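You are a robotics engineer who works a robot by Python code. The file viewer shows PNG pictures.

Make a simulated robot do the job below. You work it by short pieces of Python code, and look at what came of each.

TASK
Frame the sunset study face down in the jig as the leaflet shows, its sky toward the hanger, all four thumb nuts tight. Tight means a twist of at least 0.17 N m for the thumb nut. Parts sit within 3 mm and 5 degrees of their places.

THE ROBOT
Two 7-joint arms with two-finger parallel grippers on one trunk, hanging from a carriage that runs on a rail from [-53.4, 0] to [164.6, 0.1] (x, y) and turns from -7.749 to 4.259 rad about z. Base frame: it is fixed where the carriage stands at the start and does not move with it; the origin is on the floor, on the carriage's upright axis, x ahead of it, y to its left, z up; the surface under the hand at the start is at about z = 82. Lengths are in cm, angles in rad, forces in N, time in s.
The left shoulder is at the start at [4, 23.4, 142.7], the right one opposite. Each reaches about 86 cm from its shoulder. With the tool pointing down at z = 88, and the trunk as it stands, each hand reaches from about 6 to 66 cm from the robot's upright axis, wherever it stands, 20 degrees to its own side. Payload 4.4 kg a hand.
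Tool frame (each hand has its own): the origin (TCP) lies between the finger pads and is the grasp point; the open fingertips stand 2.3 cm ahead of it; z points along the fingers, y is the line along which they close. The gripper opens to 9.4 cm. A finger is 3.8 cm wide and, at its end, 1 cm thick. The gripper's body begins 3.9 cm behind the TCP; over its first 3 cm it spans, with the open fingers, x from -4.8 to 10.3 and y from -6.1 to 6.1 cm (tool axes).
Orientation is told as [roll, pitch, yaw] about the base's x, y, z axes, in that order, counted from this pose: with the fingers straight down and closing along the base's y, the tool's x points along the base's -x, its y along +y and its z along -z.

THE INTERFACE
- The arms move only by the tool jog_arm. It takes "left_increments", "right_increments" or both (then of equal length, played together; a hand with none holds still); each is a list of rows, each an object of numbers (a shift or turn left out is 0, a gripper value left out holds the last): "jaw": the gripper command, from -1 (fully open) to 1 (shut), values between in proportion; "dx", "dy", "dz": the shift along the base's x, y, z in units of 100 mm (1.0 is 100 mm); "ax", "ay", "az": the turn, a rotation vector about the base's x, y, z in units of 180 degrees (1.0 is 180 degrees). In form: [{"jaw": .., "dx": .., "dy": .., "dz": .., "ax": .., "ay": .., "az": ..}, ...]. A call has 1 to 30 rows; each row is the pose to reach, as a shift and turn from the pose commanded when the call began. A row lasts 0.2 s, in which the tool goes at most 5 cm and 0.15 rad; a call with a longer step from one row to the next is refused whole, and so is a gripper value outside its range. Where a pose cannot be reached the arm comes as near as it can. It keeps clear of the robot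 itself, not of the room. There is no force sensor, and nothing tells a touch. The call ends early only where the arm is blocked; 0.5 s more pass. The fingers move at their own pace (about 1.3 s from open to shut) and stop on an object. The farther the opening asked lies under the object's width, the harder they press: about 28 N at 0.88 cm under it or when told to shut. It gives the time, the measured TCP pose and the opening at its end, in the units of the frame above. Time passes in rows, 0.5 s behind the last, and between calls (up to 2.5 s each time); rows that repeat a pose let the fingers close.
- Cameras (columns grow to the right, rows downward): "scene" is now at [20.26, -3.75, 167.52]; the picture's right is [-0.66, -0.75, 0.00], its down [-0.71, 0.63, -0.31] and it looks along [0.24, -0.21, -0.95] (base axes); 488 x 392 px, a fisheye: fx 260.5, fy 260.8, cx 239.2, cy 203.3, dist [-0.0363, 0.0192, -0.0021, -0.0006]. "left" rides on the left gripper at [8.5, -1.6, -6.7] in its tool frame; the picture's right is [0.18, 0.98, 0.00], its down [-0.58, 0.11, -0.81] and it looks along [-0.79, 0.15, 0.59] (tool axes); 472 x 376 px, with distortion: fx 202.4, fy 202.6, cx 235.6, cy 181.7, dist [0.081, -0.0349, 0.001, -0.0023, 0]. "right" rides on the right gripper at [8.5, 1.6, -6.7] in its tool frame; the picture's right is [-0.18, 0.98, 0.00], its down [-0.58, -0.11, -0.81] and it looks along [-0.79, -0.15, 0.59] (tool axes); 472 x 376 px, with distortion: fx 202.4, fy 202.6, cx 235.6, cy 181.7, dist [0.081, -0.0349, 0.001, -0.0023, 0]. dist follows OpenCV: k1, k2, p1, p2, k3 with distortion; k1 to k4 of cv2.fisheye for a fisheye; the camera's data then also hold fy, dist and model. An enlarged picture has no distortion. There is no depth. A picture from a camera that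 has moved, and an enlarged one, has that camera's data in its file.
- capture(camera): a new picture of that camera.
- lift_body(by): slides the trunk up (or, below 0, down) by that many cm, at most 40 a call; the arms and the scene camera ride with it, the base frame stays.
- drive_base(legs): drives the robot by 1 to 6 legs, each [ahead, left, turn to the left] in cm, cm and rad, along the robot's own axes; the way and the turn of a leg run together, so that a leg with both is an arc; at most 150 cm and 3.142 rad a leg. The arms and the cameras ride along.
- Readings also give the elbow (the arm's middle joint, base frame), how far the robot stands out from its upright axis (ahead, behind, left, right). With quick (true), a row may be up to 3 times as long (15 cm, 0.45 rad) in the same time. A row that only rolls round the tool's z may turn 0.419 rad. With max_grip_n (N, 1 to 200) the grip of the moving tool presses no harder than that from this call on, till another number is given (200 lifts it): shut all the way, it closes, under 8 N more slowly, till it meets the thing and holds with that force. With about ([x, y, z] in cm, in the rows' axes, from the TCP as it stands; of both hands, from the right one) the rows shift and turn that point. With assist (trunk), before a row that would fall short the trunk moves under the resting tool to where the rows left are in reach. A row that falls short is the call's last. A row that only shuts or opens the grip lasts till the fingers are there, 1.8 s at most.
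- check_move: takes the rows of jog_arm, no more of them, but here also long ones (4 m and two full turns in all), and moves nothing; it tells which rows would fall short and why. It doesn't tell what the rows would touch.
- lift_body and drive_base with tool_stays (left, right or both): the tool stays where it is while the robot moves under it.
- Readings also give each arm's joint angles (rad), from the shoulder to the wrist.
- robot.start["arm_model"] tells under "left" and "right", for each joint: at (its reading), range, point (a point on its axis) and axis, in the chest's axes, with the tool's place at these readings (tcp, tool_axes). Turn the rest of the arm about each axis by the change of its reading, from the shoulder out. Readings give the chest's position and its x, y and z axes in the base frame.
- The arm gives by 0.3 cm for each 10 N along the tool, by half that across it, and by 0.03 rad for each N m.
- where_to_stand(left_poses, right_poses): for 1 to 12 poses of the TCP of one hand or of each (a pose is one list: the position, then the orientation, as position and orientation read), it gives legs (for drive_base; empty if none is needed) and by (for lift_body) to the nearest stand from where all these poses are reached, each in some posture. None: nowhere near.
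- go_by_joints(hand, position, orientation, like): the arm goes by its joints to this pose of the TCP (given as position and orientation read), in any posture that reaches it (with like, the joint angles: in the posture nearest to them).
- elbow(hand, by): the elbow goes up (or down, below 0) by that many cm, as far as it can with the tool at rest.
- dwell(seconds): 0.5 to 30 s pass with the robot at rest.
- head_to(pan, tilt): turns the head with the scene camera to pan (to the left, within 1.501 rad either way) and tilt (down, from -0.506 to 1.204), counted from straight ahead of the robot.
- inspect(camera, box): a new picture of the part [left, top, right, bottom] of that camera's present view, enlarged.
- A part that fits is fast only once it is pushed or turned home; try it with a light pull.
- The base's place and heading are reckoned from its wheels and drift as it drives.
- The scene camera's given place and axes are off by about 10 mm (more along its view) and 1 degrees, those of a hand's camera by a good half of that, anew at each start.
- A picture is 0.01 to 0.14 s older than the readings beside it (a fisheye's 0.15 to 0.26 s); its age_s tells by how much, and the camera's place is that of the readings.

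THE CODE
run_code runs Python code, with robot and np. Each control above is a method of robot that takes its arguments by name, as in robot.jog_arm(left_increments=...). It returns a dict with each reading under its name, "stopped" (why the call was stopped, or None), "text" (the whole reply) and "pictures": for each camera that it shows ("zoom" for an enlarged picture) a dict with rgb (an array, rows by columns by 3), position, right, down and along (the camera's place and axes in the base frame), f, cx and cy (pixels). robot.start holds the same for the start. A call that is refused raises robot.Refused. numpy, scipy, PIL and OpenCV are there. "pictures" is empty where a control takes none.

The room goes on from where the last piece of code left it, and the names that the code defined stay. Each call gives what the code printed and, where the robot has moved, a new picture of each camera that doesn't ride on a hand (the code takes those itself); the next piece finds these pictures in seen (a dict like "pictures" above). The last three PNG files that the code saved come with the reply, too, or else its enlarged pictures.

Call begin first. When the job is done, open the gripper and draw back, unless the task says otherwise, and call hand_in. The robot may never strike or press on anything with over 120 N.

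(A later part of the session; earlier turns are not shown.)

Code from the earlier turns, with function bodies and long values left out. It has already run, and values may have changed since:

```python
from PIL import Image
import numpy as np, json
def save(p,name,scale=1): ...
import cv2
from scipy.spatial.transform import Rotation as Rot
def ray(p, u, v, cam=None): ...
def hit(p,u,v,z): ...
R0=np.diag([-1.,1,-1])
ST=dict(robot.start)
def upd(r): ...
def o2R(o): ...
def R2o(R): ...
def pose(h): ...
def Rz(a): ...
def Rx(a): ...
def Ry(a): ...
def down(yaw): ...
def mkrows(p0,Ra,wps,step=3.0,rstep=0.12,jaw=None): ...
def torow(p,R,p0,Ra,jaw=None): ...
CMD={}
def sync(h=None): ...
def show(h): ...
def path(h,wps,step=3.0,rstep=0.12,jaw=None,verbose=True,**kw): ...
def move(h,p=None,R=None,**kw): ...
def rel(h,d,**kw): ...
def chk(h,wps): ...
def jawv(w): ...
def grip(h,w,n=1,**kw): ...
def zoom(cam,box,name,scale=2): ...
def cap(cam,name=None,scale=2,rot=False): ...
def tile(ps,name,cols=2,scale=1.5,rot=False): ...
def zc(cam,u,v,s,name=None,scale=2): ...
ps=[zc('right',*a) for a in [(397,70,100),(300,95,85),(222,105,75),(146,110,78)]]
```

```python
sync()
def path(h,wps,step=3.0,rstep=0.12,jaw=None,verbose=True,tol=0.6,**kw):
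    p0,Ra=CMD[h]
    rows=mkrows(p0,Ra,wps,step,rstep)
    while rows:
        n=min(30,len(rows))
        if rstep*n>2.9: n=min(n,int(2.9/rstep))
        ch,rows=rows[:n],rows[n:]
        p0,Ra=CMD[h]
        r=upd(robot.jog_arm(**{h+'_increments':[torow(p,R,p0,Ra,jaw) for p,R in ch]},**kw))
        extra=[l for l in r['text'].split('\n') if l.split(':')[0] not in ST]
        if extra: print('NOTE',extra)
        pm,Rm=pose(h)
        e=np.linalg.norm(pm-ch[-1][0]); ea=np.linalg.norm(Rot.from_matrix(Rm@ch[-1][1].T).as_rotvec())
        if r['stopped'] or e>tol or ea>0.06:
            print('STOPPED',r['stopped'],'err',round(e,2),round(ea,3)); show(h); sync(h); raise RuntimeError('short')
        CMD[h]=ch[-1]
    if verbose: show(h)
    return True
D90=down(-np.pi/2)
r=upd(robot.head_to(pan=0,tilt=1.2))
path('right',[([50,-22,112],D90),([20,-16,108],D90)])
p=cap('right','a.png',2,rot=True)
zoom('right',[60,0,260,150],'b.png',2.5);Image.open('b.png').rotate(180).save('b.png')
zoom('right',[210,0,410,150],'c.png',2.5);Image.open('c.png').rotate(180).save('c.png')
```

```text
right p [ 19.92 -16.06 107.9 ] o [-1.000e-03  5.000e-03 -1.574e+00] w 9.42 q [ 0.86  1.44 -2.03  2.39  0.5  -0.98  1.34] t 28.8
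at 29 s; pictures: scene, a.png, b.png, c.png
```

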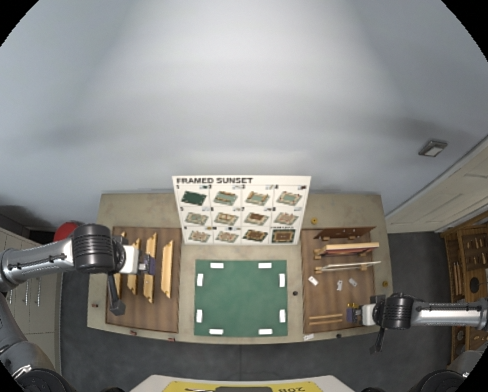

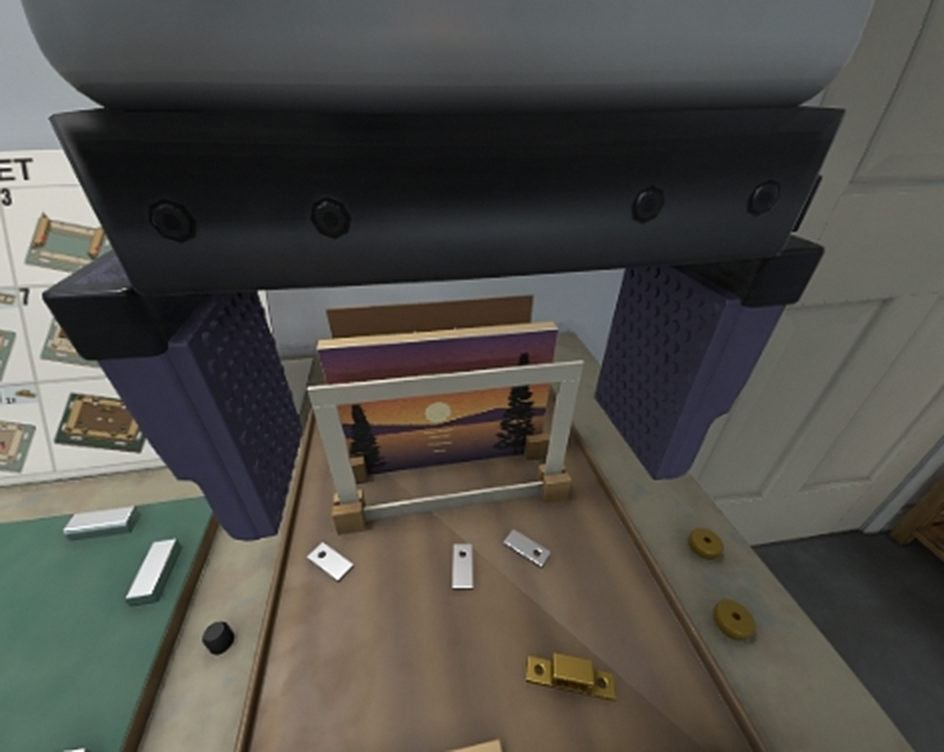

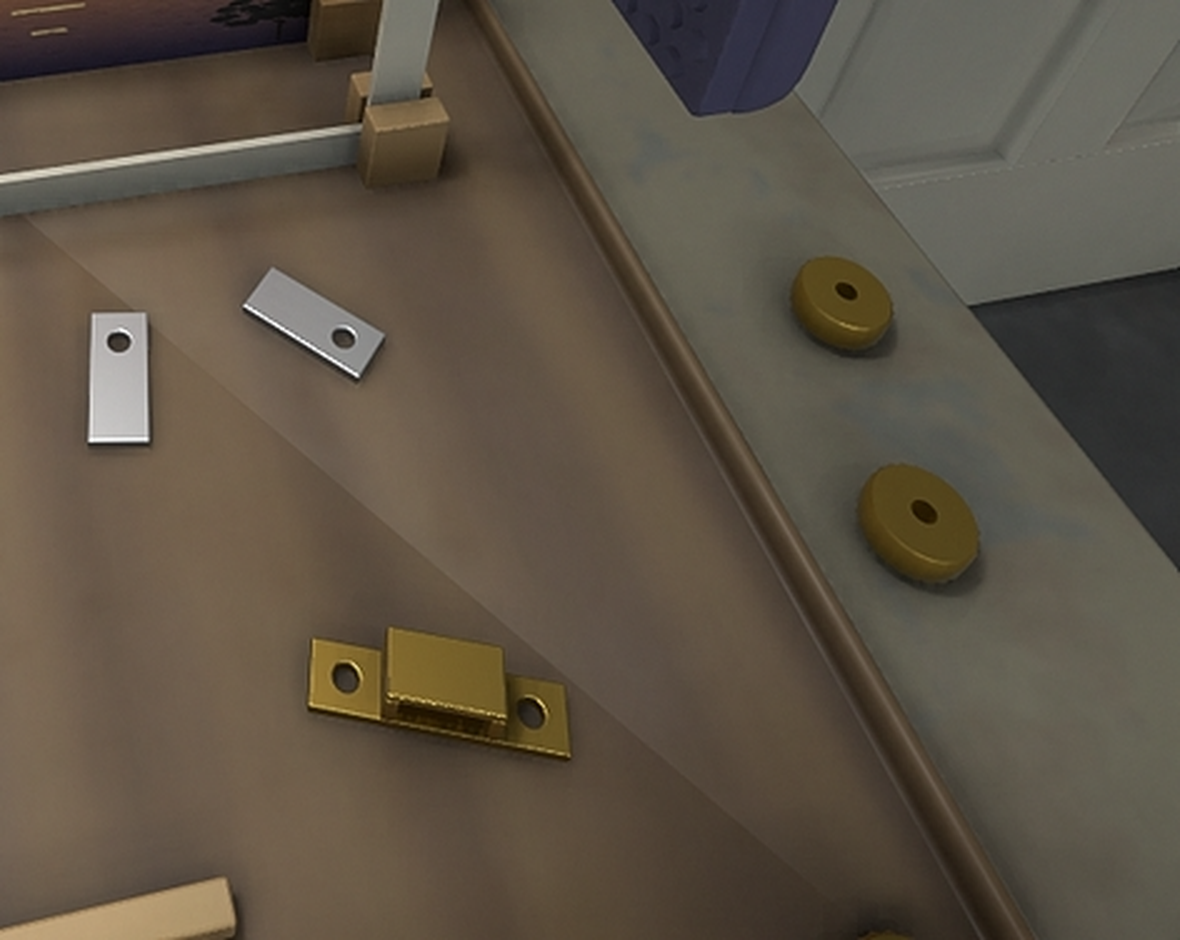

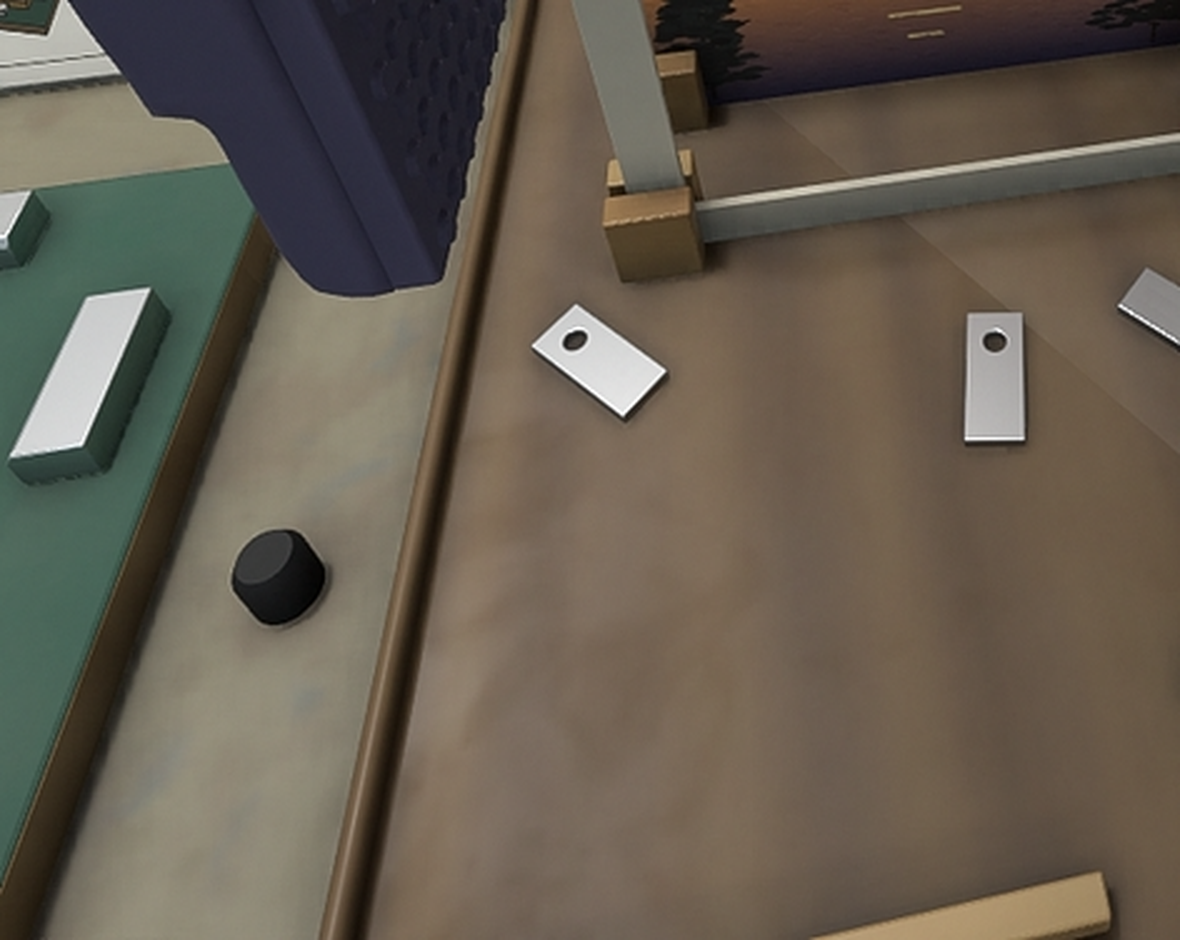

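```python
zoom('scene',[290,205,400,290],'a.png',2.5)
zoom('scene',[290,270,400,355],'b.png',2.5)
zoom('scene',[80,220,200,350],'c.png',2.5)
```

```text
at 29 s; pictures: a.png, b.png, c.png
```

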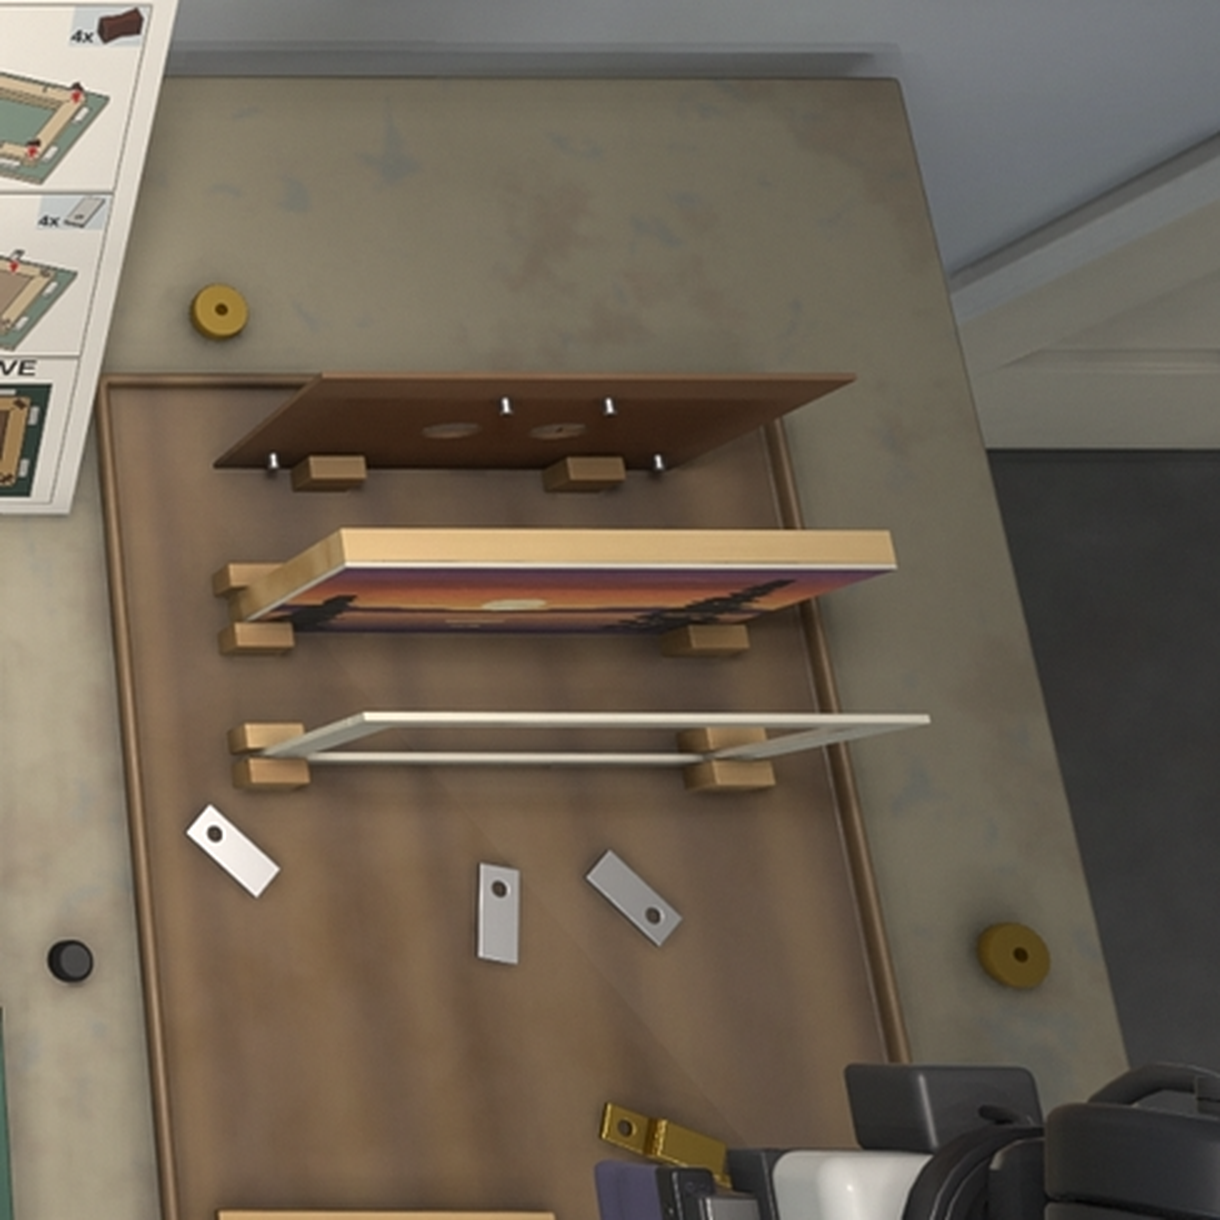

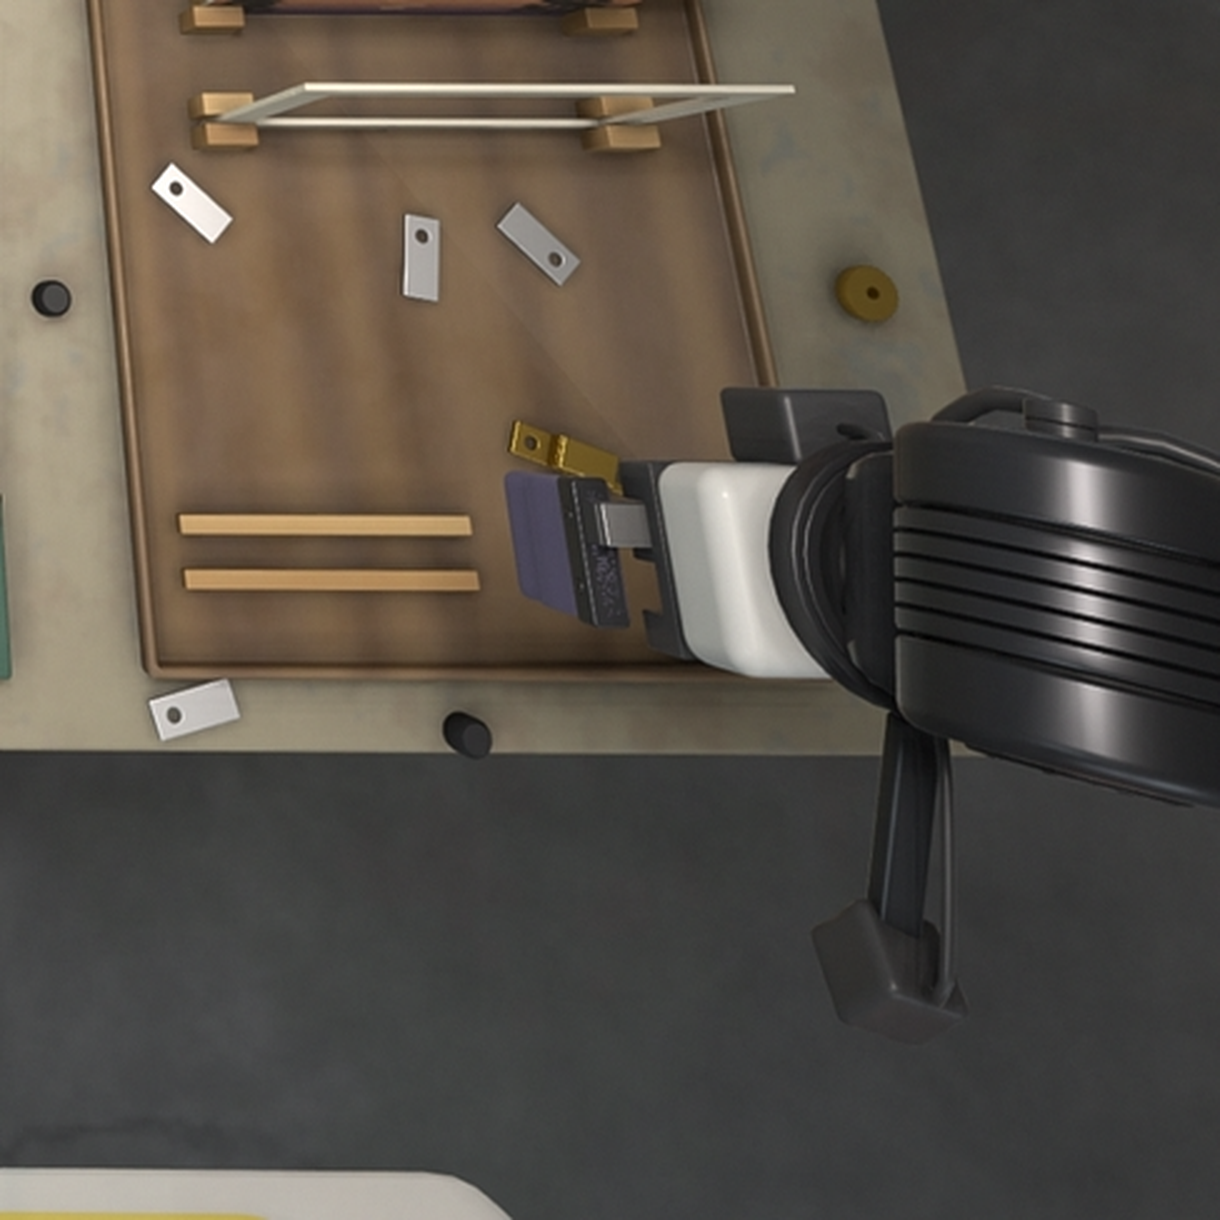

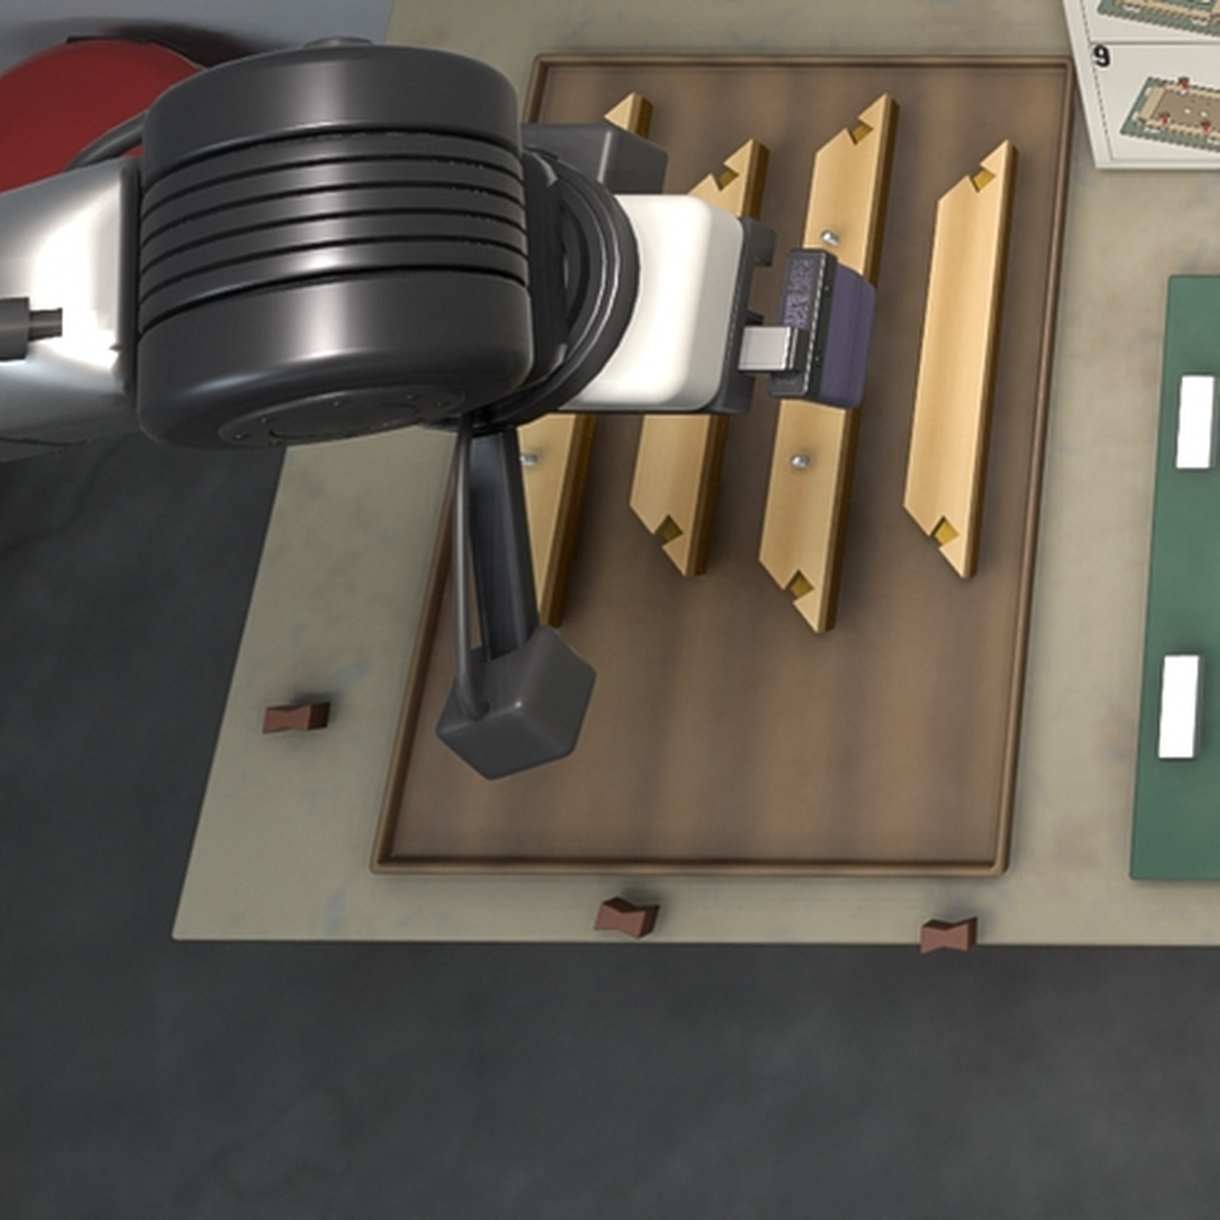

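```python
CAL={'left':np.zeros(6),'right':np.zeros(6),'scene':np.zeros(6)}
def campose(p,cal=None):
    Rn=np.stack([p['right'],p['down'],p['along']],1).astype(float)
    U,_,Vt=np.linalg.svd(Rn); Rn=U@Vt
    c=CAL[p['cam']] if cal is None else cal
    return np.array(p['position'],float)+Rn@c[:3], Rn@Rot.from_rotvec(c[3:]).as_matrix()
def proj(p,X,cal=None):
    o,R=campose(p,cal); X=np.asarray(X,float); Xc=(X-o)@R
    x=Xc[...,0]/Xc[...,2]; y=Xc[...,1]/Xc[...,2]
    if p.get('dist') is not None:
        d=p['dist']
        if 'fish' in p['model']:
            r=np.sqrt(x*x+y*y)+1e-12; th=np.arctan2(np.hypot(Xc[...,0],Xc[...,1]),Xc[...,2]); t2=th*th
            td=th*(1+d[0]*t2+d[1]*t2**2+d[2]*t2**3+d[3]*t2**4); n=np.hypot(Xc[...,0],Xc[...,1])+1e-12
            x=Xc[...,0]/n*td; y=Xc[...,1]/n*td
        else:
            r2=x*x+y*y; k=1+d[0]*r2+d[1]*r2*r2+d[4]*r2**3
            x,y=x*k+2*d[2]*x*y+d[3]*(r2+2*x*x), y*k+d[2]*(r2+2*y*y)+2*d[3]*x*y
    return np.stack([p['f']*x+p['cx'],p.get('fy',p['f'])*y+p['cy']],-1)
def ray(p,u,v,cal=None):
    if p.get('dist') is not None:
        K=np.array([[p['f'],0,p['cx']],[0,p.get('fy',p['f']),p['cy']],[0,0,1.]])
        pt=np.array([[[u,v]]],float); D=np.array(p['dist'],float)
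        x,y=(cv2.fisheye.undistortPoints(pt,K,D) if 'fish' in p['model'] else cv2.undistortPoints(pt,K,D))[0,0]
    else: x=(u-p['cx'])/p['f']; y=(v-p['cy'])/p['f']
    o,R=campose(p,cal); d=R@np.array([x,y,1.]); return o,d/np.linalg.norm(d)
def hit(p,u,v,z):
    o,d=ray(p,u,v); return o+d*(z-o[2])/d[2]
def hitp(p,u,v,P0,n):
    o,d=ray(p,u,v); return o+d*((np.array(P0)-o)@n)/(d@n)
def tri(obs):
    A=np.zeros((3,3)); b=np.zeros(3); rs=[ray(*o) for o in obs]
    for o,d in rs: M=np.eye(3)-np.outer(d,d); A+=M; b+=M@o
    X=np.linalg.solve(A,b); return X,[round(float(np.linalg.norm(np.cross(X-o,d))),3) for o,d in rs]
def cap(cam,name=None,scale=2,rot=False):
    p=robot.capture(camera=cam)['pictures'][cam]; p['cam']=cam
    if cam!='scene': p['tcp']=pose(cam)
    if name:
        save(p,name,scale)
        if rot: Image.open(name).rotate(180).save(name)
    return p
def zoom(cam,box,name=None,scale=2):
    r=robot.inspect(camera=cam,box=[int(round(b)) for b in box]); p=r['pictures']['zoom']; p['cam']=cam
    if cam!='scene': p['tcp']=pose(cam)
    if name: save(p,name,scale)
    return p
def ortho(p,O,U,V,nu,nv,res,cal=None):
    uu,vv=np.meshgrid(np.arange(nu)*res,np.arange(nv)*res)
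    X=np.array(O,float)+uu[...,None]*np.array(U,float)+vv[...,None]*np.array(V,float)
    q=proj(p,X,cal).astype(np.float32); H,W=p['rgb'].shape[:2]
    o,R=campose(p,cal); front=((X-o)@R[:,2])>0
    m=(q[...,0]>1)&(q[...,0]<W-2)&(q[...,1]>1)&(q[...,1]<H-2)&front
    im=cv2.remap(np.asarray(p['rgb']).astype(np.uint8),q[...,0],q[...,1],cv2.INTER_CUBIC)
    im[~m]=0
    return im,m
S=cap('scene')
bl=hit(S,183.5,245,82.3); br=hit(S,300,245,82.3); print(bl,br)
for z in (104,106,108,110,112): print(z,hit(S,172,176,z),hit(S,311,176,z))
```

```text
[ 76.27790468 -41.81548592  82.3       ] [ 32.84694256 -41.68441831  82.3       ]
104 [ 76.89264905 -59.33376411 104.        ] [ 32.58429737 -59.28714246 104.        ]
106 [ 76.29961195 -58.29819843 106.        ] [ 33.22358823 -58.25287345 106.        ]
108 [ 75.70657484 -57.26263274 108.        ] [ 33.86287908 -57.21860443 108.        ]
110 [ 75.11353774 -56.22706706 110.        ] [ 34.50216993 -56.18433541 110.        ]
112 [ 74.52050064 -55.19150138 112.        ] [ 35.14146079 -55.1500664  112.        ]
at 29 s; pictures: none, as the robot has not moved
```

```python
CAMT={'left':np.array([8.5,-1.6,-6.7]),'right':np.array([8.5,1.6,-6.7])}
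DT={'left':np.array([-0.5,0.095,0.995]),'right':np.array([-0.5,-0.095,0.995])}
def lookat(h,T,R,d):
    v=DT[h]/np.linalg.norm(DT[h]); return np.array(T,float)-d*R@v-R@CAMT[h]
def Rt(yaw,tilt=0,spin=0): return Rz(yaw)@Ry(-tilt)@R0@Rz(spin)
print(np.allclose(Rt(-np.pi/2,0.7),Rx(-0.7)@D90))
path('right',[([30,-26,116],D90)])
path('left',[([86,-30,124],D90)])
r=upd(robot.lift_body(by=-8)); sync(); show('left'); show('right')
LC=np.array([54.5,-47.5,90.5]); H=-np.pi/2
cv=[(H,0.45,0,26),(H+0.6,0.45,0,26),(H+0.6,0.3,0.7,28),(H,0.1,0,30),(H,0.7,0,24),(H,0.5,0.8,25),(H,0.5,-0.8,25),(H-0.5,0.45,0,27),(H-0.4,0.2,-0.6,28),(H,0.35,0,34)]
W=[(lookat('right',LC,Rt(*c[:3]),c[3]),Rt(*c[:3])) for c in cv]
for w in W: print(w[0].round(1))
chk('right',W)
```

```text
True
right p [ 29.99 -26.18 116.02] o [-0.002  0.007 -1.576] w 9.42 q [ 1.1   1.13 -1.83  2.47  0.9  -1.33  1.45] t 30.4
left p [ 86.19 -29.99 124.14] o [-0.002  0.    -1.572] w 9.42 q [ 0.86  1.32 -1.22  2.48  1.2  -1.5   1.14] t 31.2
left p [ 86.28 -30.14 116.07] o [ 0.     0.    -1.572] w 9.42 q [ 0.86  1.32 -1.22  2.48  1.2  -1.5   1.15] t 32.7
right p [ 30.03 -26.34 108.09] o [-0.002  0.005 -1.574] w 9.42 q [ 1.13  1.13 -1.85  2.48  0.9  -1.33  1.46] t 32.7
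[ 55.1 -37.5 103.9]
[ 49.4 -38.9 103.9]
[ 52.7 -39.2 107.2]
[ 55.5 -40.6 109.9]
[ 54.9 -36.3 100.3]
[ 56.8 -38.7 103.4]
[ 52.9 -38.1 103.1]
[ 60.3 -38.4 104.6]
[ 55.8 -40.1 107.6]
[ 55.8 -33.1 110.3]
every row is in reach
at 33 s; pictures: scene
```

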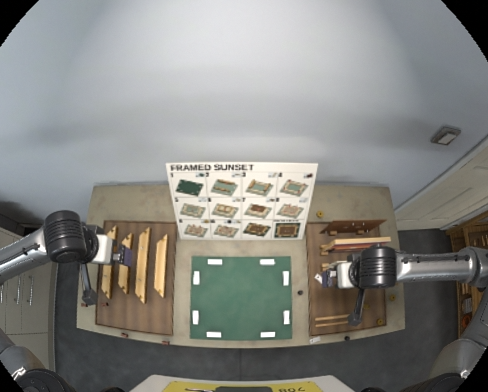

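```python
CV={'right':[],'left':[]}
move('right',[45,-30,111],D90)
for w in W:
    move('right',w[0],w[1],verbose=False)
    upd(robot.dwell(seconds=0.5))
    pm,Rm=pose('right'); print((pm-w[0]).round(2),Rot.from_matrix(Rm@w[1].T).as_rotvec().round(4))
    CV['right'].append([zoom('right',[130,0,330,160]),zoom('right',[30,0,190,128]),zoom('right',[290,0,450,128])])
tile([c[0] for c in CV['right']],'a.png',cols=4,scale=0.8,rot=True)
```

```text
right p [ 44.89 -30.04 111.35] o [-0.003  0.006 -1.577] w 9.42 q [ 1.17  0.63 -1.71  2.35  1.08 -1.54  1.76] t 34.4
[-0.17 -0.13  0.16] [-0.002  -0.0009 -0.0028]
[-0.12 -0.01  0.17] [ 0.0062 -0.0002  0.0015]
[-0.01  0.02  0.09] [ 0.0034 -0.0046 -0.0016]
[0.15 0.26 0.03] [-0.002   0.     -0.0012]
[-0.18  0.14  0.01] [-0.001   0.     -0.0002]
[-0.12  0.05 -0.03] [-0.0014 -0.0006  0.0003]
[-0.16 -0.12  0.18] [ 0.0001 -0.0006 -0.002 ]
[-0.05 -0.01  0.13] [-0.0004 -0.0028 -0.0019]
[-0.12  0.   -0.07] [-0.0009  0.0029  0.0029]
[0.1  0.19 0.05] [-0.002  -0.0019 -0.0025]
at 57 s; pictures: scene, a.png
```

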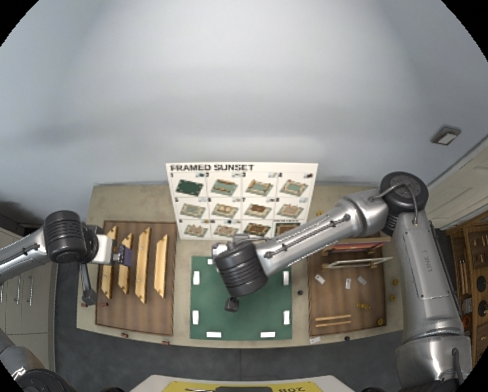

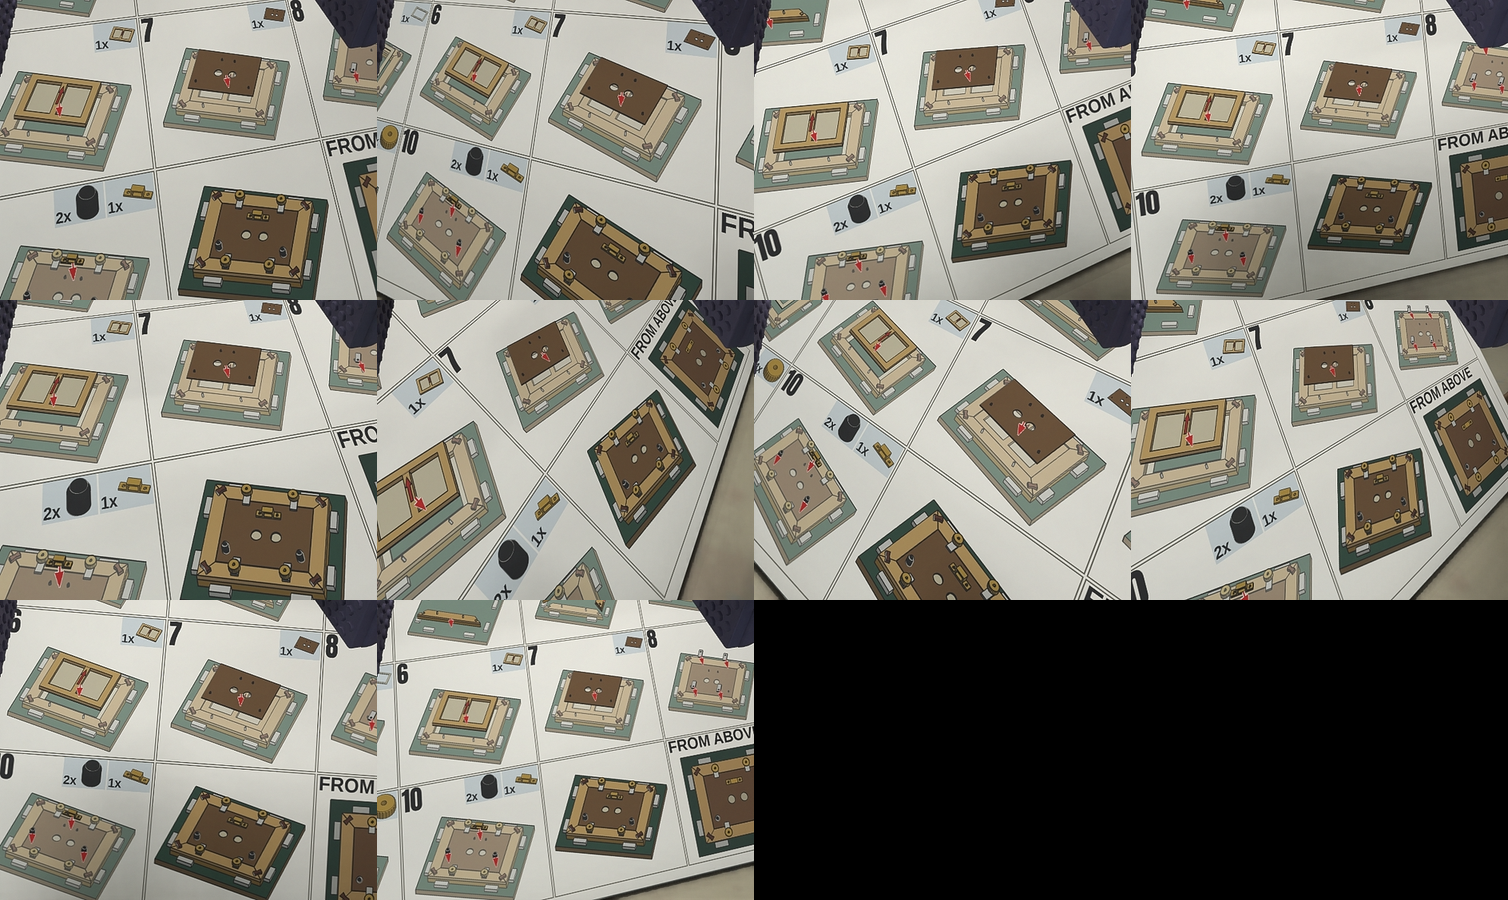

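```python
WR=W
path('right',[([45,-30,113],D90),([24,-28,113],D90)])
cv=[(H,0.45,0,26),(H-0.6,0.45,0,26),(H-0.6,0.3,-0.7,28),(H,0.1,0,30),(H,0.7,0,24),(H,0.5,-0.8,25),(H,0.5,0.8,25),(H+0.5,0.45,0,27),(H+0.4,0.2,0.6,28),(H,0.35,0,34)]
WL=[(lookat('left',LC,Rt(*c[:3]),c[3]),Rt(*c[:3])) for c in cv]
move('left',[65,-30,111],D90)
for w in WL:
    move('left',w[0],w[1],verbose=False)
    upd(robot.dwell(seconds=0.5))
    pm,Rm=pose('left'); print((pm-w[0]).round(2),Rot.from_matrix(Rm@w[1].T).as_rotvec().round(4))
    CV['left'].append([zoom('left',[140,0,340,160]),zoom('left',[20,0,180,128]),zoom('left',[280,0,440,128])])
path('left',[([65,-30,113],D90),([88,-30,113],D90)])
CV['scene']=[[zoom('scene',[u,v,u+70,v+70]) for u in (170,207,245) for v in (170,)]]
tile([c[0] for c in CV['left']],'a.png',cols=4,scale=0.8,rot=True)
```

```text
right p [ 23.89 -27.83 112.88] o [ 0.008 -0.004 -1.573] w 9.42 q [ 1.25  1.37 -1.79  2.49  1.1  -1.3   1.19] t 59.8
left p [ 64.81 -29.94 111.18] o [ 0.002  0.    -1.57 ] w 9.42 q [ 0.88  0.59 -1.41  2.34  0.99 -1.78  1.64] t 61.8
[-0.23  0.22  0.19] [-0.002  -0.0036  0.0035]
[ 0.04  0.16 -0.12] [-0.     -0.0054  0.009 ]
[-0.11  0.14 -0.01] [0.0039 0.0008 0.0051]
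[-0.06  0.13  0.1 ] [ 0.004  -0.001   0.0029]
[ 0.    0.   -0.02] [ 0.006   0.0015 -0.0025]
[ 0.08 -0.02  0.02] [-0.0016  0.0047 -0.0007]
[-0.1   0.04 -0.02] [-0.0012  0.0022  0.0036]
[-0.36 -0.06  0.08] [ 0.0026 -0.0006  0.0017]
[-0.15  0.02  0.13] [0.0031 0.0013 0.0019]
[0.11 0.02 0.17] [0.006  0.001  0.0035]
left p [ 87.97 -29.85 112.89] o [-2.00e-03  1.00e-03 -1.57e+00] w 9.42 q [ 0.9   1.36 -1.36  2.44  1.14 -1.38  1.1 ] t 87.7
at 88 s; pictures: scene, a.png
```

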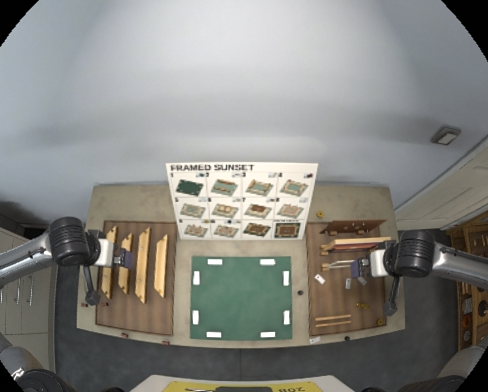

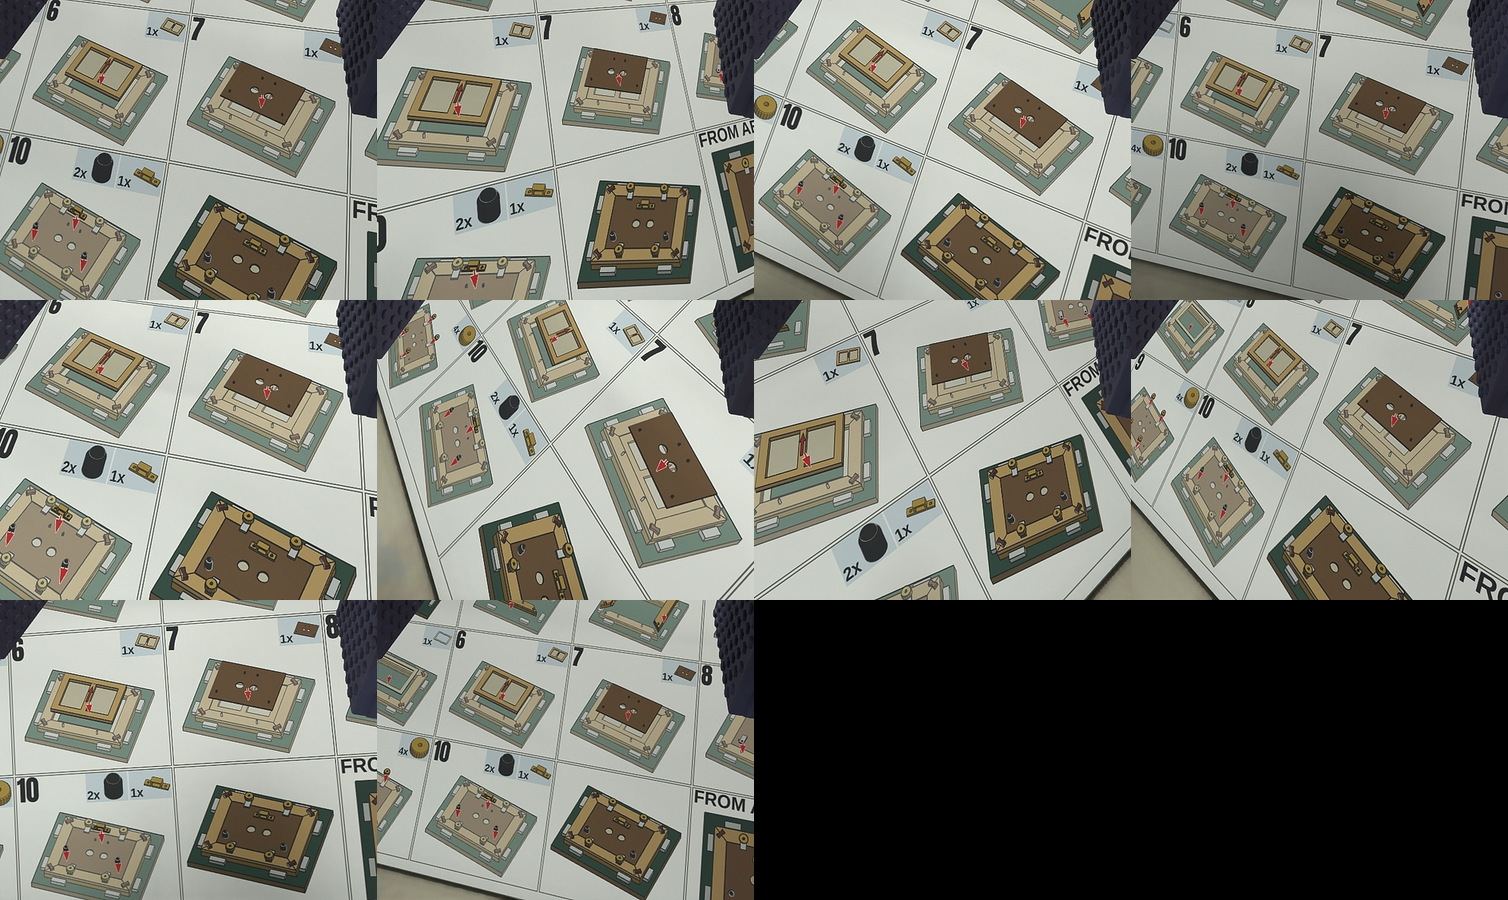

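```python
from scipy.optimize import least_squares
LO=np.array([77,-58.2,106.]); LU=np.array([-1.,0,0]); LV=np.array([0,16.5,-23.7]); LV/=np.linalg.norm(LV); res=0.04; NU,NV=1120,740
def mosaic(view):
    im=np.zeros((NV,NU,3),np.uint8); idx=-np.ones((NV,NU),int)
    for k,p in enumerate(view):
        a,m=ortho(p,LO,LU,LV,NU,NV,res); m&=(idx<0); im[m]=a[m]; idx[m]=k
    return cv2.cvtColor(im,cv2.COLOR_RGB2GRAY),idx
views=[('right',v) for v in CV['right']]+[('left',v) for v in CV['left']]+[('scene',CV['scene'][0])]
MS=[mosaic(v) for _,v in views]
sift=cv2.SIFT_create(4000)
def feats(g,idx): return sift.detectAndCompute(g,cv2.erode((idx>=0).astype(np.uint8),np.ones((15,15),np.uint8)))
ref=9; FS=[feats(*m) for m in MS]
def norm(g,idx):
    g=g.astype(np.float32); m=(idx>=0).astype(np.float32)
    b=cv2.GaussianBlur(g*m,(0,0),20)/(cv2.GaussianBlur(m,(0,0),20)+1e-6)
    return cv2.GaussianBlur(np.clip(g/(b+1e-3)*128,0,255)*m,(0,0),1.2).astype(np.uint8)
gref=norm(*MS[ref])
pts=cv2.goodFeaturesToTrack(gref,350,0.03,14,mask=cv2.erode((MS[ref][1]>=0).astype(np.uint8),np.ones((41,41),np.uint8)),blockSize=9)[:,0]
OBS=[]
for i,(cam,v) in enumerate(views):
    k0,d0=FS[ref]; k1,d1=FS[i]
    ms=cv2.BFMatcher().knnMatch(d0,d1,k=2)
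    g=[m for m,n in ms if m.distance<0.8*n.distance and np.linalg.norm(np.array(k0[m.queryIdx].pt)-k1[m.trainIdx].pt)<90]
    Hm,inl=cv2.findHomography(np.float32([k0[m.queryIdx].pt for m in g]),np.float32([k1[m.trainIdx].pt for m in g]),cv2.RANSAC,2.0)
    gw=cv2.warpPerspective(norm(*MS[i]),Hm,(NU,NV),flags=cv2.INTER_LINEAR|cv2.WARP_INVERSE_MAP)
    mw=cv2.erode(cv2.warpPerspective((MS[i][1]>=0).astype(np.uint8),Hm,(NU,NV),flags=cv2.INTER_NEAREST|cv2.WARP_INVERSE_MAP),np.ones((31,31),np.uint8))
    p1,stt,err=cv2.calcOpticalFlowPyrLK(gref,gw,pts.reshape(-1,1,2),None,winSize=(25,25),maxLevel=0)
    p1=p1[:,0]; ok=(stt[:,0]>0)&(np.linalg.norm(p1-pts,axis=1)<1.5)&(err[:,0]<14)&(mw[pts[:,1].astype(int),pts[:,0].astype(int)]>0)
    q=cv2.perspectiveTransform(p1.reshape(-1,1,2),Hm)[:,0]; n=0
    for j in np.where(ok)[0]:
        k=MS[i][1][int(np.clip(round(q[j,1]),0,NV-1)),int(np.clip(round(q[j,0]),0,NU-1))]
        if k<0: continue
        X=LO+LU*q[j,0]*res+LV*q[j,1]*res; p=v[k]; uv=proj(p,X)
        OBS.append((i,j,(uv[0]-p['cx'])/p['f'],(uv[1]-p['cy'])/p['f'])); n+=1
    print(i,cam,len(g),int(inl.sum()),n,np.std(p1[ok]-pts[ok],0).round(2))
OBS=np.array(OBS)
```

```text
0 right 597 463 239 [0.12 0.08]
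1 right 493 430 214 [0.1  0.09]
2 right 669 531 246 [0.08 0.07]
3 right 973 777 300 [0.08 0.07]
4 right 484 378 215 [0.07 0.07]
5 right 506 413 175 [0.07 0.06]
6 right 346 297 163 [0.13 0.14]
7 right 673 551 232 [0.07 0.07]
8 right 693 548 270 [0.08 0.08]
9 right 3881 3881 350 [0. 0.]
10 left 494 405 232 [0.1  0.09]
11 left 643 512 216 [0.09 0.09]
12 left 534 458 223 [0.11 0.08]
13 left 659 562 272 [0.12 0.08]
14 left 463 385 217 [0.12 0.09]
15 left 376 310 154 [0.09 0.08]
16 left 490 367 172 [0.13 0.09]
17 left 420 359 204 [0.18 0.1 ]
18 left 691 570 274 [0.07 0.08]
19 left 828 682 287 [0.1  0.09]
20 scene 525 454 332 [0.18 0.16]
at 88 s; pictures: none, as the robot has not moved
```

```python
from scipy.sparse import lil_matrix
vi=OBS[:,0].astype(int); pj=OBS[:,1].astype(int); xy=OBS[:,2:]
cnt=np.bincount(pj,minlength=len(pts)); keep=cnt[pj]>=4; vi,pj,xy=vi[keep],pj[keep],xy[keep]
up,pj2=np.unique(pj,return_inverse=True); NP=len(up); NVw=len(views)
nom=[campose(v[0],np.zeros(6)) for _,v in views]
cami=np.array([{'right':0,'left':1,'scene':2}[c] for c,_ in views])
tcps=np.array([v[0]['tcp'][0] if c!='scene' else nom[i][0] for i,(c,v) in enumerate(views)])
No=np.array([n[0] for n in nom]); NR=np.array([n[1] for n in nom])
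LN=np.cross(LU,LV)
def unpack(x): return x[:18].reshape(3,6),x[18:21],x[21:21+6*NVw].reshape(-1,6),x[21+6*NVw:].reshape(-1,2)
def fres(x,sp=0.05,sr=0.002):
    c,pl,dv,P=unpack(x)
    X=LO+P[:,:1]*LU+P[:,1:]*LV+LN*(pl[0]+pl[1]*(P[:,:1]-22)+pl[2]*(P[:,1:]-15))
    o=No+np.einsum('nij,nj->ni',NR,c[cami,:3]); R=NR@Rot.from_rotvec(c[cami,3:]).as_matrix()
    Rd=Rot.from_rotvec(dv[:,3:]).as_matrix()
    o=tcps+dv[:,:3]+np.einsum('nij,nj->ni',Rd,o-tcps); R=Rd@R
    Xc=np.einsum('nji,nj->ni',R[vi],X[pj2]-o[vi])
    r=(Xc[:,:2]/Xc[:,2:]-xy)/np.where(cami[vi]==2,0.0003,0.0008)[:,None]
    return np.concatenate([r.ravel(),(dv[:,:3]/sp).ravel(),(dv[:,3:]/sr).ravel(),(c[:,:3]/0.8).ravel(),(c[:,3:]/0.015).ravel()])
x0=np.concatenate([np.zeros(21+6*NVw),(pts[up]*res).ravel()]).astype(float)
def gn(f,x,it=6):
    for _ in range(it):
        r=f(x); J=np.empty((len(r),len(x)))
        for k in range(len(x)):
            d=x.copy(); d[k]+=1e-5; J[:,k]=(f(d)-r)/1e-5
        Hs=J.T@J; x=x-np.linalg.solve(Hs+1e-9*np.eye(len(x)),J.T@r)
    return x,np.linalg.inv(Hs)
xs,Cv=gn(fres,x0,4)
c,pl,dv,P=unpack(xs); r=fres(xs)
np.set_printoptions(suppress=True,linewidth=160)
print('rms',np.std(r[:2*len(vi)])); print(c.round(4)); print(np.sqrt(np.diag(Cv))[:18].reshape(3,6).round(4)); print(pl)
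for i in range(20):
    w=(WR+WL)[i]; pm,Rm=views[i][1][0]['tcp']
    print(dv[i].round(4),' cmd-meas',(w[0]-pm).round(2),Rot.from_matrix(w[1]@Rm.T).as_rotvec().round(4))
```

```text
rms 0.1463299829429013
[[-0.1722 -0.2406  0.3961 -0.0045 -0.0014 -0.008 ]
 [-0.5773  0.1245  0.3643 -0.0019  0.0054  0.0069]
 [-0.4538 -0.3299 -0.6428  0.0014 -0.0065 -0.0045]]
[[0.0409 0.0636 0.0943 0.0011 0.0018 0.0014]
 [0.0409 0.0641 0.0947 0.0011 0.0018 0.0014]
 [0.0969 0.0987 0.3065 0.0023 0.0023 0.0028]]
[-0.94075937 -0.00040349  0.08420333]
[-0.0554 -0.0127 -0.0226  0.0009  0.0019 -0.0008]  cmd-meas [ 0.17  0.13 -0.16] [0.002  0.0009 0.0028]
[-0.0844  0.0113  0.0491 -0.0006 -0.0004 -0.0006]  cmd-meas [ 0.12  0.01 -0.17] [-0.0062  0.0002 -0.0015]
[ 0.0304  0.0193 -0.0589  0.0008 -0.0015 -0.    ]  cmd-meas [ 0.01 -0.02 -0.09] [-0.0034  0.0046  0.0016]
[ 0.0449 -0.0426 -0.0954  0.0003 -0.0026 -0.0004]  cmd-meas [-0.15 -0.26 -0.03] [ 0.002  -0.      0.0012]
[ 0.0439  0.0782 -0.0413  0.0008  0.0004 -0.0011]  cmd-meas [ 0.18 -0.14 -0.01] [ 0.001  -0.      0.0002]
[-0.0753  0.0713  0.0887 -0.0014  0.0014 -0.    ]  cmd-meas [ 0.12 -0.05  0.03] [ 0.0014  0.0006 -0.0003]
[ 0.0581 -0.0029 -0.0446 -0.0016  0.0017  0.0013]  cmd-meas [ 0.16  0.12 -0.18] [-0.0001  0.0006  0.002 ]
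[-0.0238 -0.008   0.0187 -0.0002  0.0003 -0.0001]  cmd-meas [ 0.05  0.01 -0.13] [0.0004 0.0028 0.0019]
[ 0.02    0.038   0.0314 -0.0004 -0.0003  0.0002]  cmd-meas [ 0.12 -0.    0.07] [ 0.0009 -0.0029 -0.0029]
[ 0.0184 -0.0582 -0.0075  0.001  -0.001  -0.    ]  cmd-meas [-0.1  -0.19 -0.05] [0.002  0.0019 0.0025]
[ 0.0783 -0.0049 -0.0213  0.0001 -0.0005 -0.0002]  cmd-meas [ 0.23 -0.22 -0.19] [ 0.002   0.0036 -0.0035]
[-0.0246  0.0178 -0.0383  0.0005  0.0004 -0.0004]  cmd-meas [-0.04 -0.16  0.12] [ 0.      0.0054 -0.009 ]
[-0.1135  0.0283 -0.0418  0.0003 -0.0008 -0.002 ]  cmd-meas [ 0.11 -0.14  0.01] [-0.0039 -0.0008 -0.0051]
[ 0.0294 -0.008  -0.0138  0.0015  0.0009  0.0005]  cmd-meas [ 0.06 -0.13 -0.1 ] [-0.004   0.001  -0.0029]
[ 0.0382  0.0082 -0.0134 -0.0005 -0.0013  0.0003]  cmd-meas [-0.   -0.    0.02] [-0.006  -0.0015  0.0025]
[-0.0869 -0.1324 -0.0177 -0.0017 -0.0009  0.0001]  cmd-meas [-0.08  0.02 -0.02] [ 0.0016 -0.0047  0.0007]
[-0.0307  0.0079  0.0398 -0.0005  0.0005  0.0012]  cmd-meas [ 0.1  -0.04  0.02] [ 0.0012 -0.0022 -0.0036]
[ 0.0224 -0.0243  0.0142 -0.0004  0.0006  0.0005]  cmd-meas [ 0.36  0.06 -0.08] [-0.0026  0.0006 -0.0017]
[ 0.1139 -0.0434  0.1044  0.0004 -0.0014  0.0004]  cmd-meas [ 0.15 -0.02 -0.13] [-0.0031 -0.0013 -0.0019]
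[-0.0051  0.0576  0.0676 -0.0006  0.0011  0.0007]  cmd-meas [-0.11 -0.02 -0.17] [-0.006  -0.001  -0.0035]
at 88 s; pictures: none, as the robot has not moved
```

```python
CAL['right'],CAL['left'],CAL['scene']=c[0].copy(),c[1].copy(),c[2].copy()
BA=dict(x=xs.copy())
from PIL import ImageDraw, ImageFont
try: FONT=ImageFont.load_default(size=14)
except Exception: FONT=ImageFont.load_default()
SZ={'left':(472,376),'right':(472,376),'scene':(488,392)}
def zat(cam,X,pad=3,base=None,minsz=None):
    b=base or cap(cam); q=proj(b,np.array(X,float).reshape(-1,3)); Wd,Ht=SZ[cam]
    lo=q.min(0)-pad; hi=q.max(0)+pad; ce=(lo+hi)/2; asp=1.0 if cam=='scene' else Wd/Ht
    w=max(hi[0]-lo[0],(hi[1]-lo[1])*asp,minsz or 60); w=min(w,Wd,Ht*asp); hh=w/asp
    l=np.clip(ce[0]-w/2,0,Wd-w); t=np.clip(ce[1]-hh/2,0,Ht-hh)
    return zoom(cam,[l,t,l+w,t+hh])
def zbox(cam,c,hx,hy=None,hz=0,**kw):
    hy=hy or hx
    return zat(cam,[np.array(c,float)+[a*hx,b*hy,d*hz] for a in(-1,1) for b in (-1,1) for d in (-1,1)],**kw)
def topim(ps,c,hx,hy=None,px=700,grid=1.0,marks=(),polys=(),gain=1.0):
    if isinstance(ps,dict): ps=[ps]
    hy=hy or hx; res=2*max(hx,hy)/px; nu,nv=int(2*hx/res),int(2*hy/res); O=np.array([c[0]+hx,c[1]-hy,c[2]])
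    im=np.zeros((nv,nu,3),np.uint8); done=np.zeros((nv,nu),bool)
    for p in ps:
        a,m=ortho(p,O,[-1,0,0],[0,1,0],nu,nv,res); m&=~done; im[m]=a[m]; done|=m
    im=np.clip(im*float(gain),0,255).astype(np.uint8)
    I=Image.fromarray(im); d=ImageDraw.Draw(I,'RGBA'); f=lambda x,y:((O[0]-x)/res,(y-O[1])/res)
    if grid:
        for x in np.arange(np.ceil((c[0]-hx)/grid)*grid,c[0]+hx,grid):
            u=f(x,0)[0]; d.line([(u,0),(u,nv)],fill=(0,255,255,60)); d.text((u+2,2),'%g'%round(x,2),fill=(255,255,0),font=FONT)
        for y in np.arange(np.ceil((c[1]-hy)/grid)*grid,c[1]+hy,grid):
            v=f(0,y)[1]; d.line([(0,v),(nu,v)],fill=(0,255,255,60)); d.text((2,v+1),'%g'%round(y,2),fill=(255,255,0),font=FONT)
    for m in marks:
        u,v=f(m[0],m[1]); d.line([(u-7,v),(u+7,v)],fill=(255,0,0)); d.line([(u,v-7),(u,v+7)],fill=(255,0,0))
    for P in polys:
        q=[f(a[0],a[1]) for a in P]; d.line(q+q[:1],fill=(255,0,0,200))
    return I
def sheet(ims,name,cols=2):
    w=max(i.width for i in ims); h=max(i.height for i in ims); rows=(len(ims)+cols-1)//cols
    T=Image.new('RGB',(w*min(cols,len(ims)),h*rows))
    for i,im in enumerate(ims): T.paste(im,((i%cols)*w,(i//cols)*h))
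    T.save(name)
def pim(p,scale=1.5,polys=(),marks=(),rot=None,gain=1.0):
    I=Image.fromarray(np.clip(np.asarray(p['rgb'])*float(gain),0,255).astype(np.uint8)); I=I.resize((int(I.width*scale),int(I.height*scale)),Image.LANCZOS); d=ImageDraw.Draw(I,'RGBA')
    g=lambda X:(proj(p,np.array(X,float))+0.5)*scale-0.5
    for P in polys:
        q=[tuple(a) for a in g(P)]; d.line(q+q[:1],fill=(255,0,0,220))
    for m in marks:
        u,v=g(m); d.line([(u-7,v),(u+7,v)],fill=(0,255,0)); d.line([(u,v-7),(u,v+7)],fill=(0,255,0))
    return I.rotate(180) if rot else I
b=cap('scene')
SJ=[zbox('scene',[x,y,84],9.5,8,base=b) for x in (46,63) for y in (-29,-15)]
topim(SJ,[54.5,-22,84],19,16,px=1300,grid=2).save('a.png')
SL=[zbox('scene',[x,y,84],10,11,base=b) for x in (85,103) for y in (-35,-15)]
topim(SL,[95,-25,84],20,21,px=1300,grid=2).save('b.png')
```

```text
at 88 s; pictures: a.png, b.png
```

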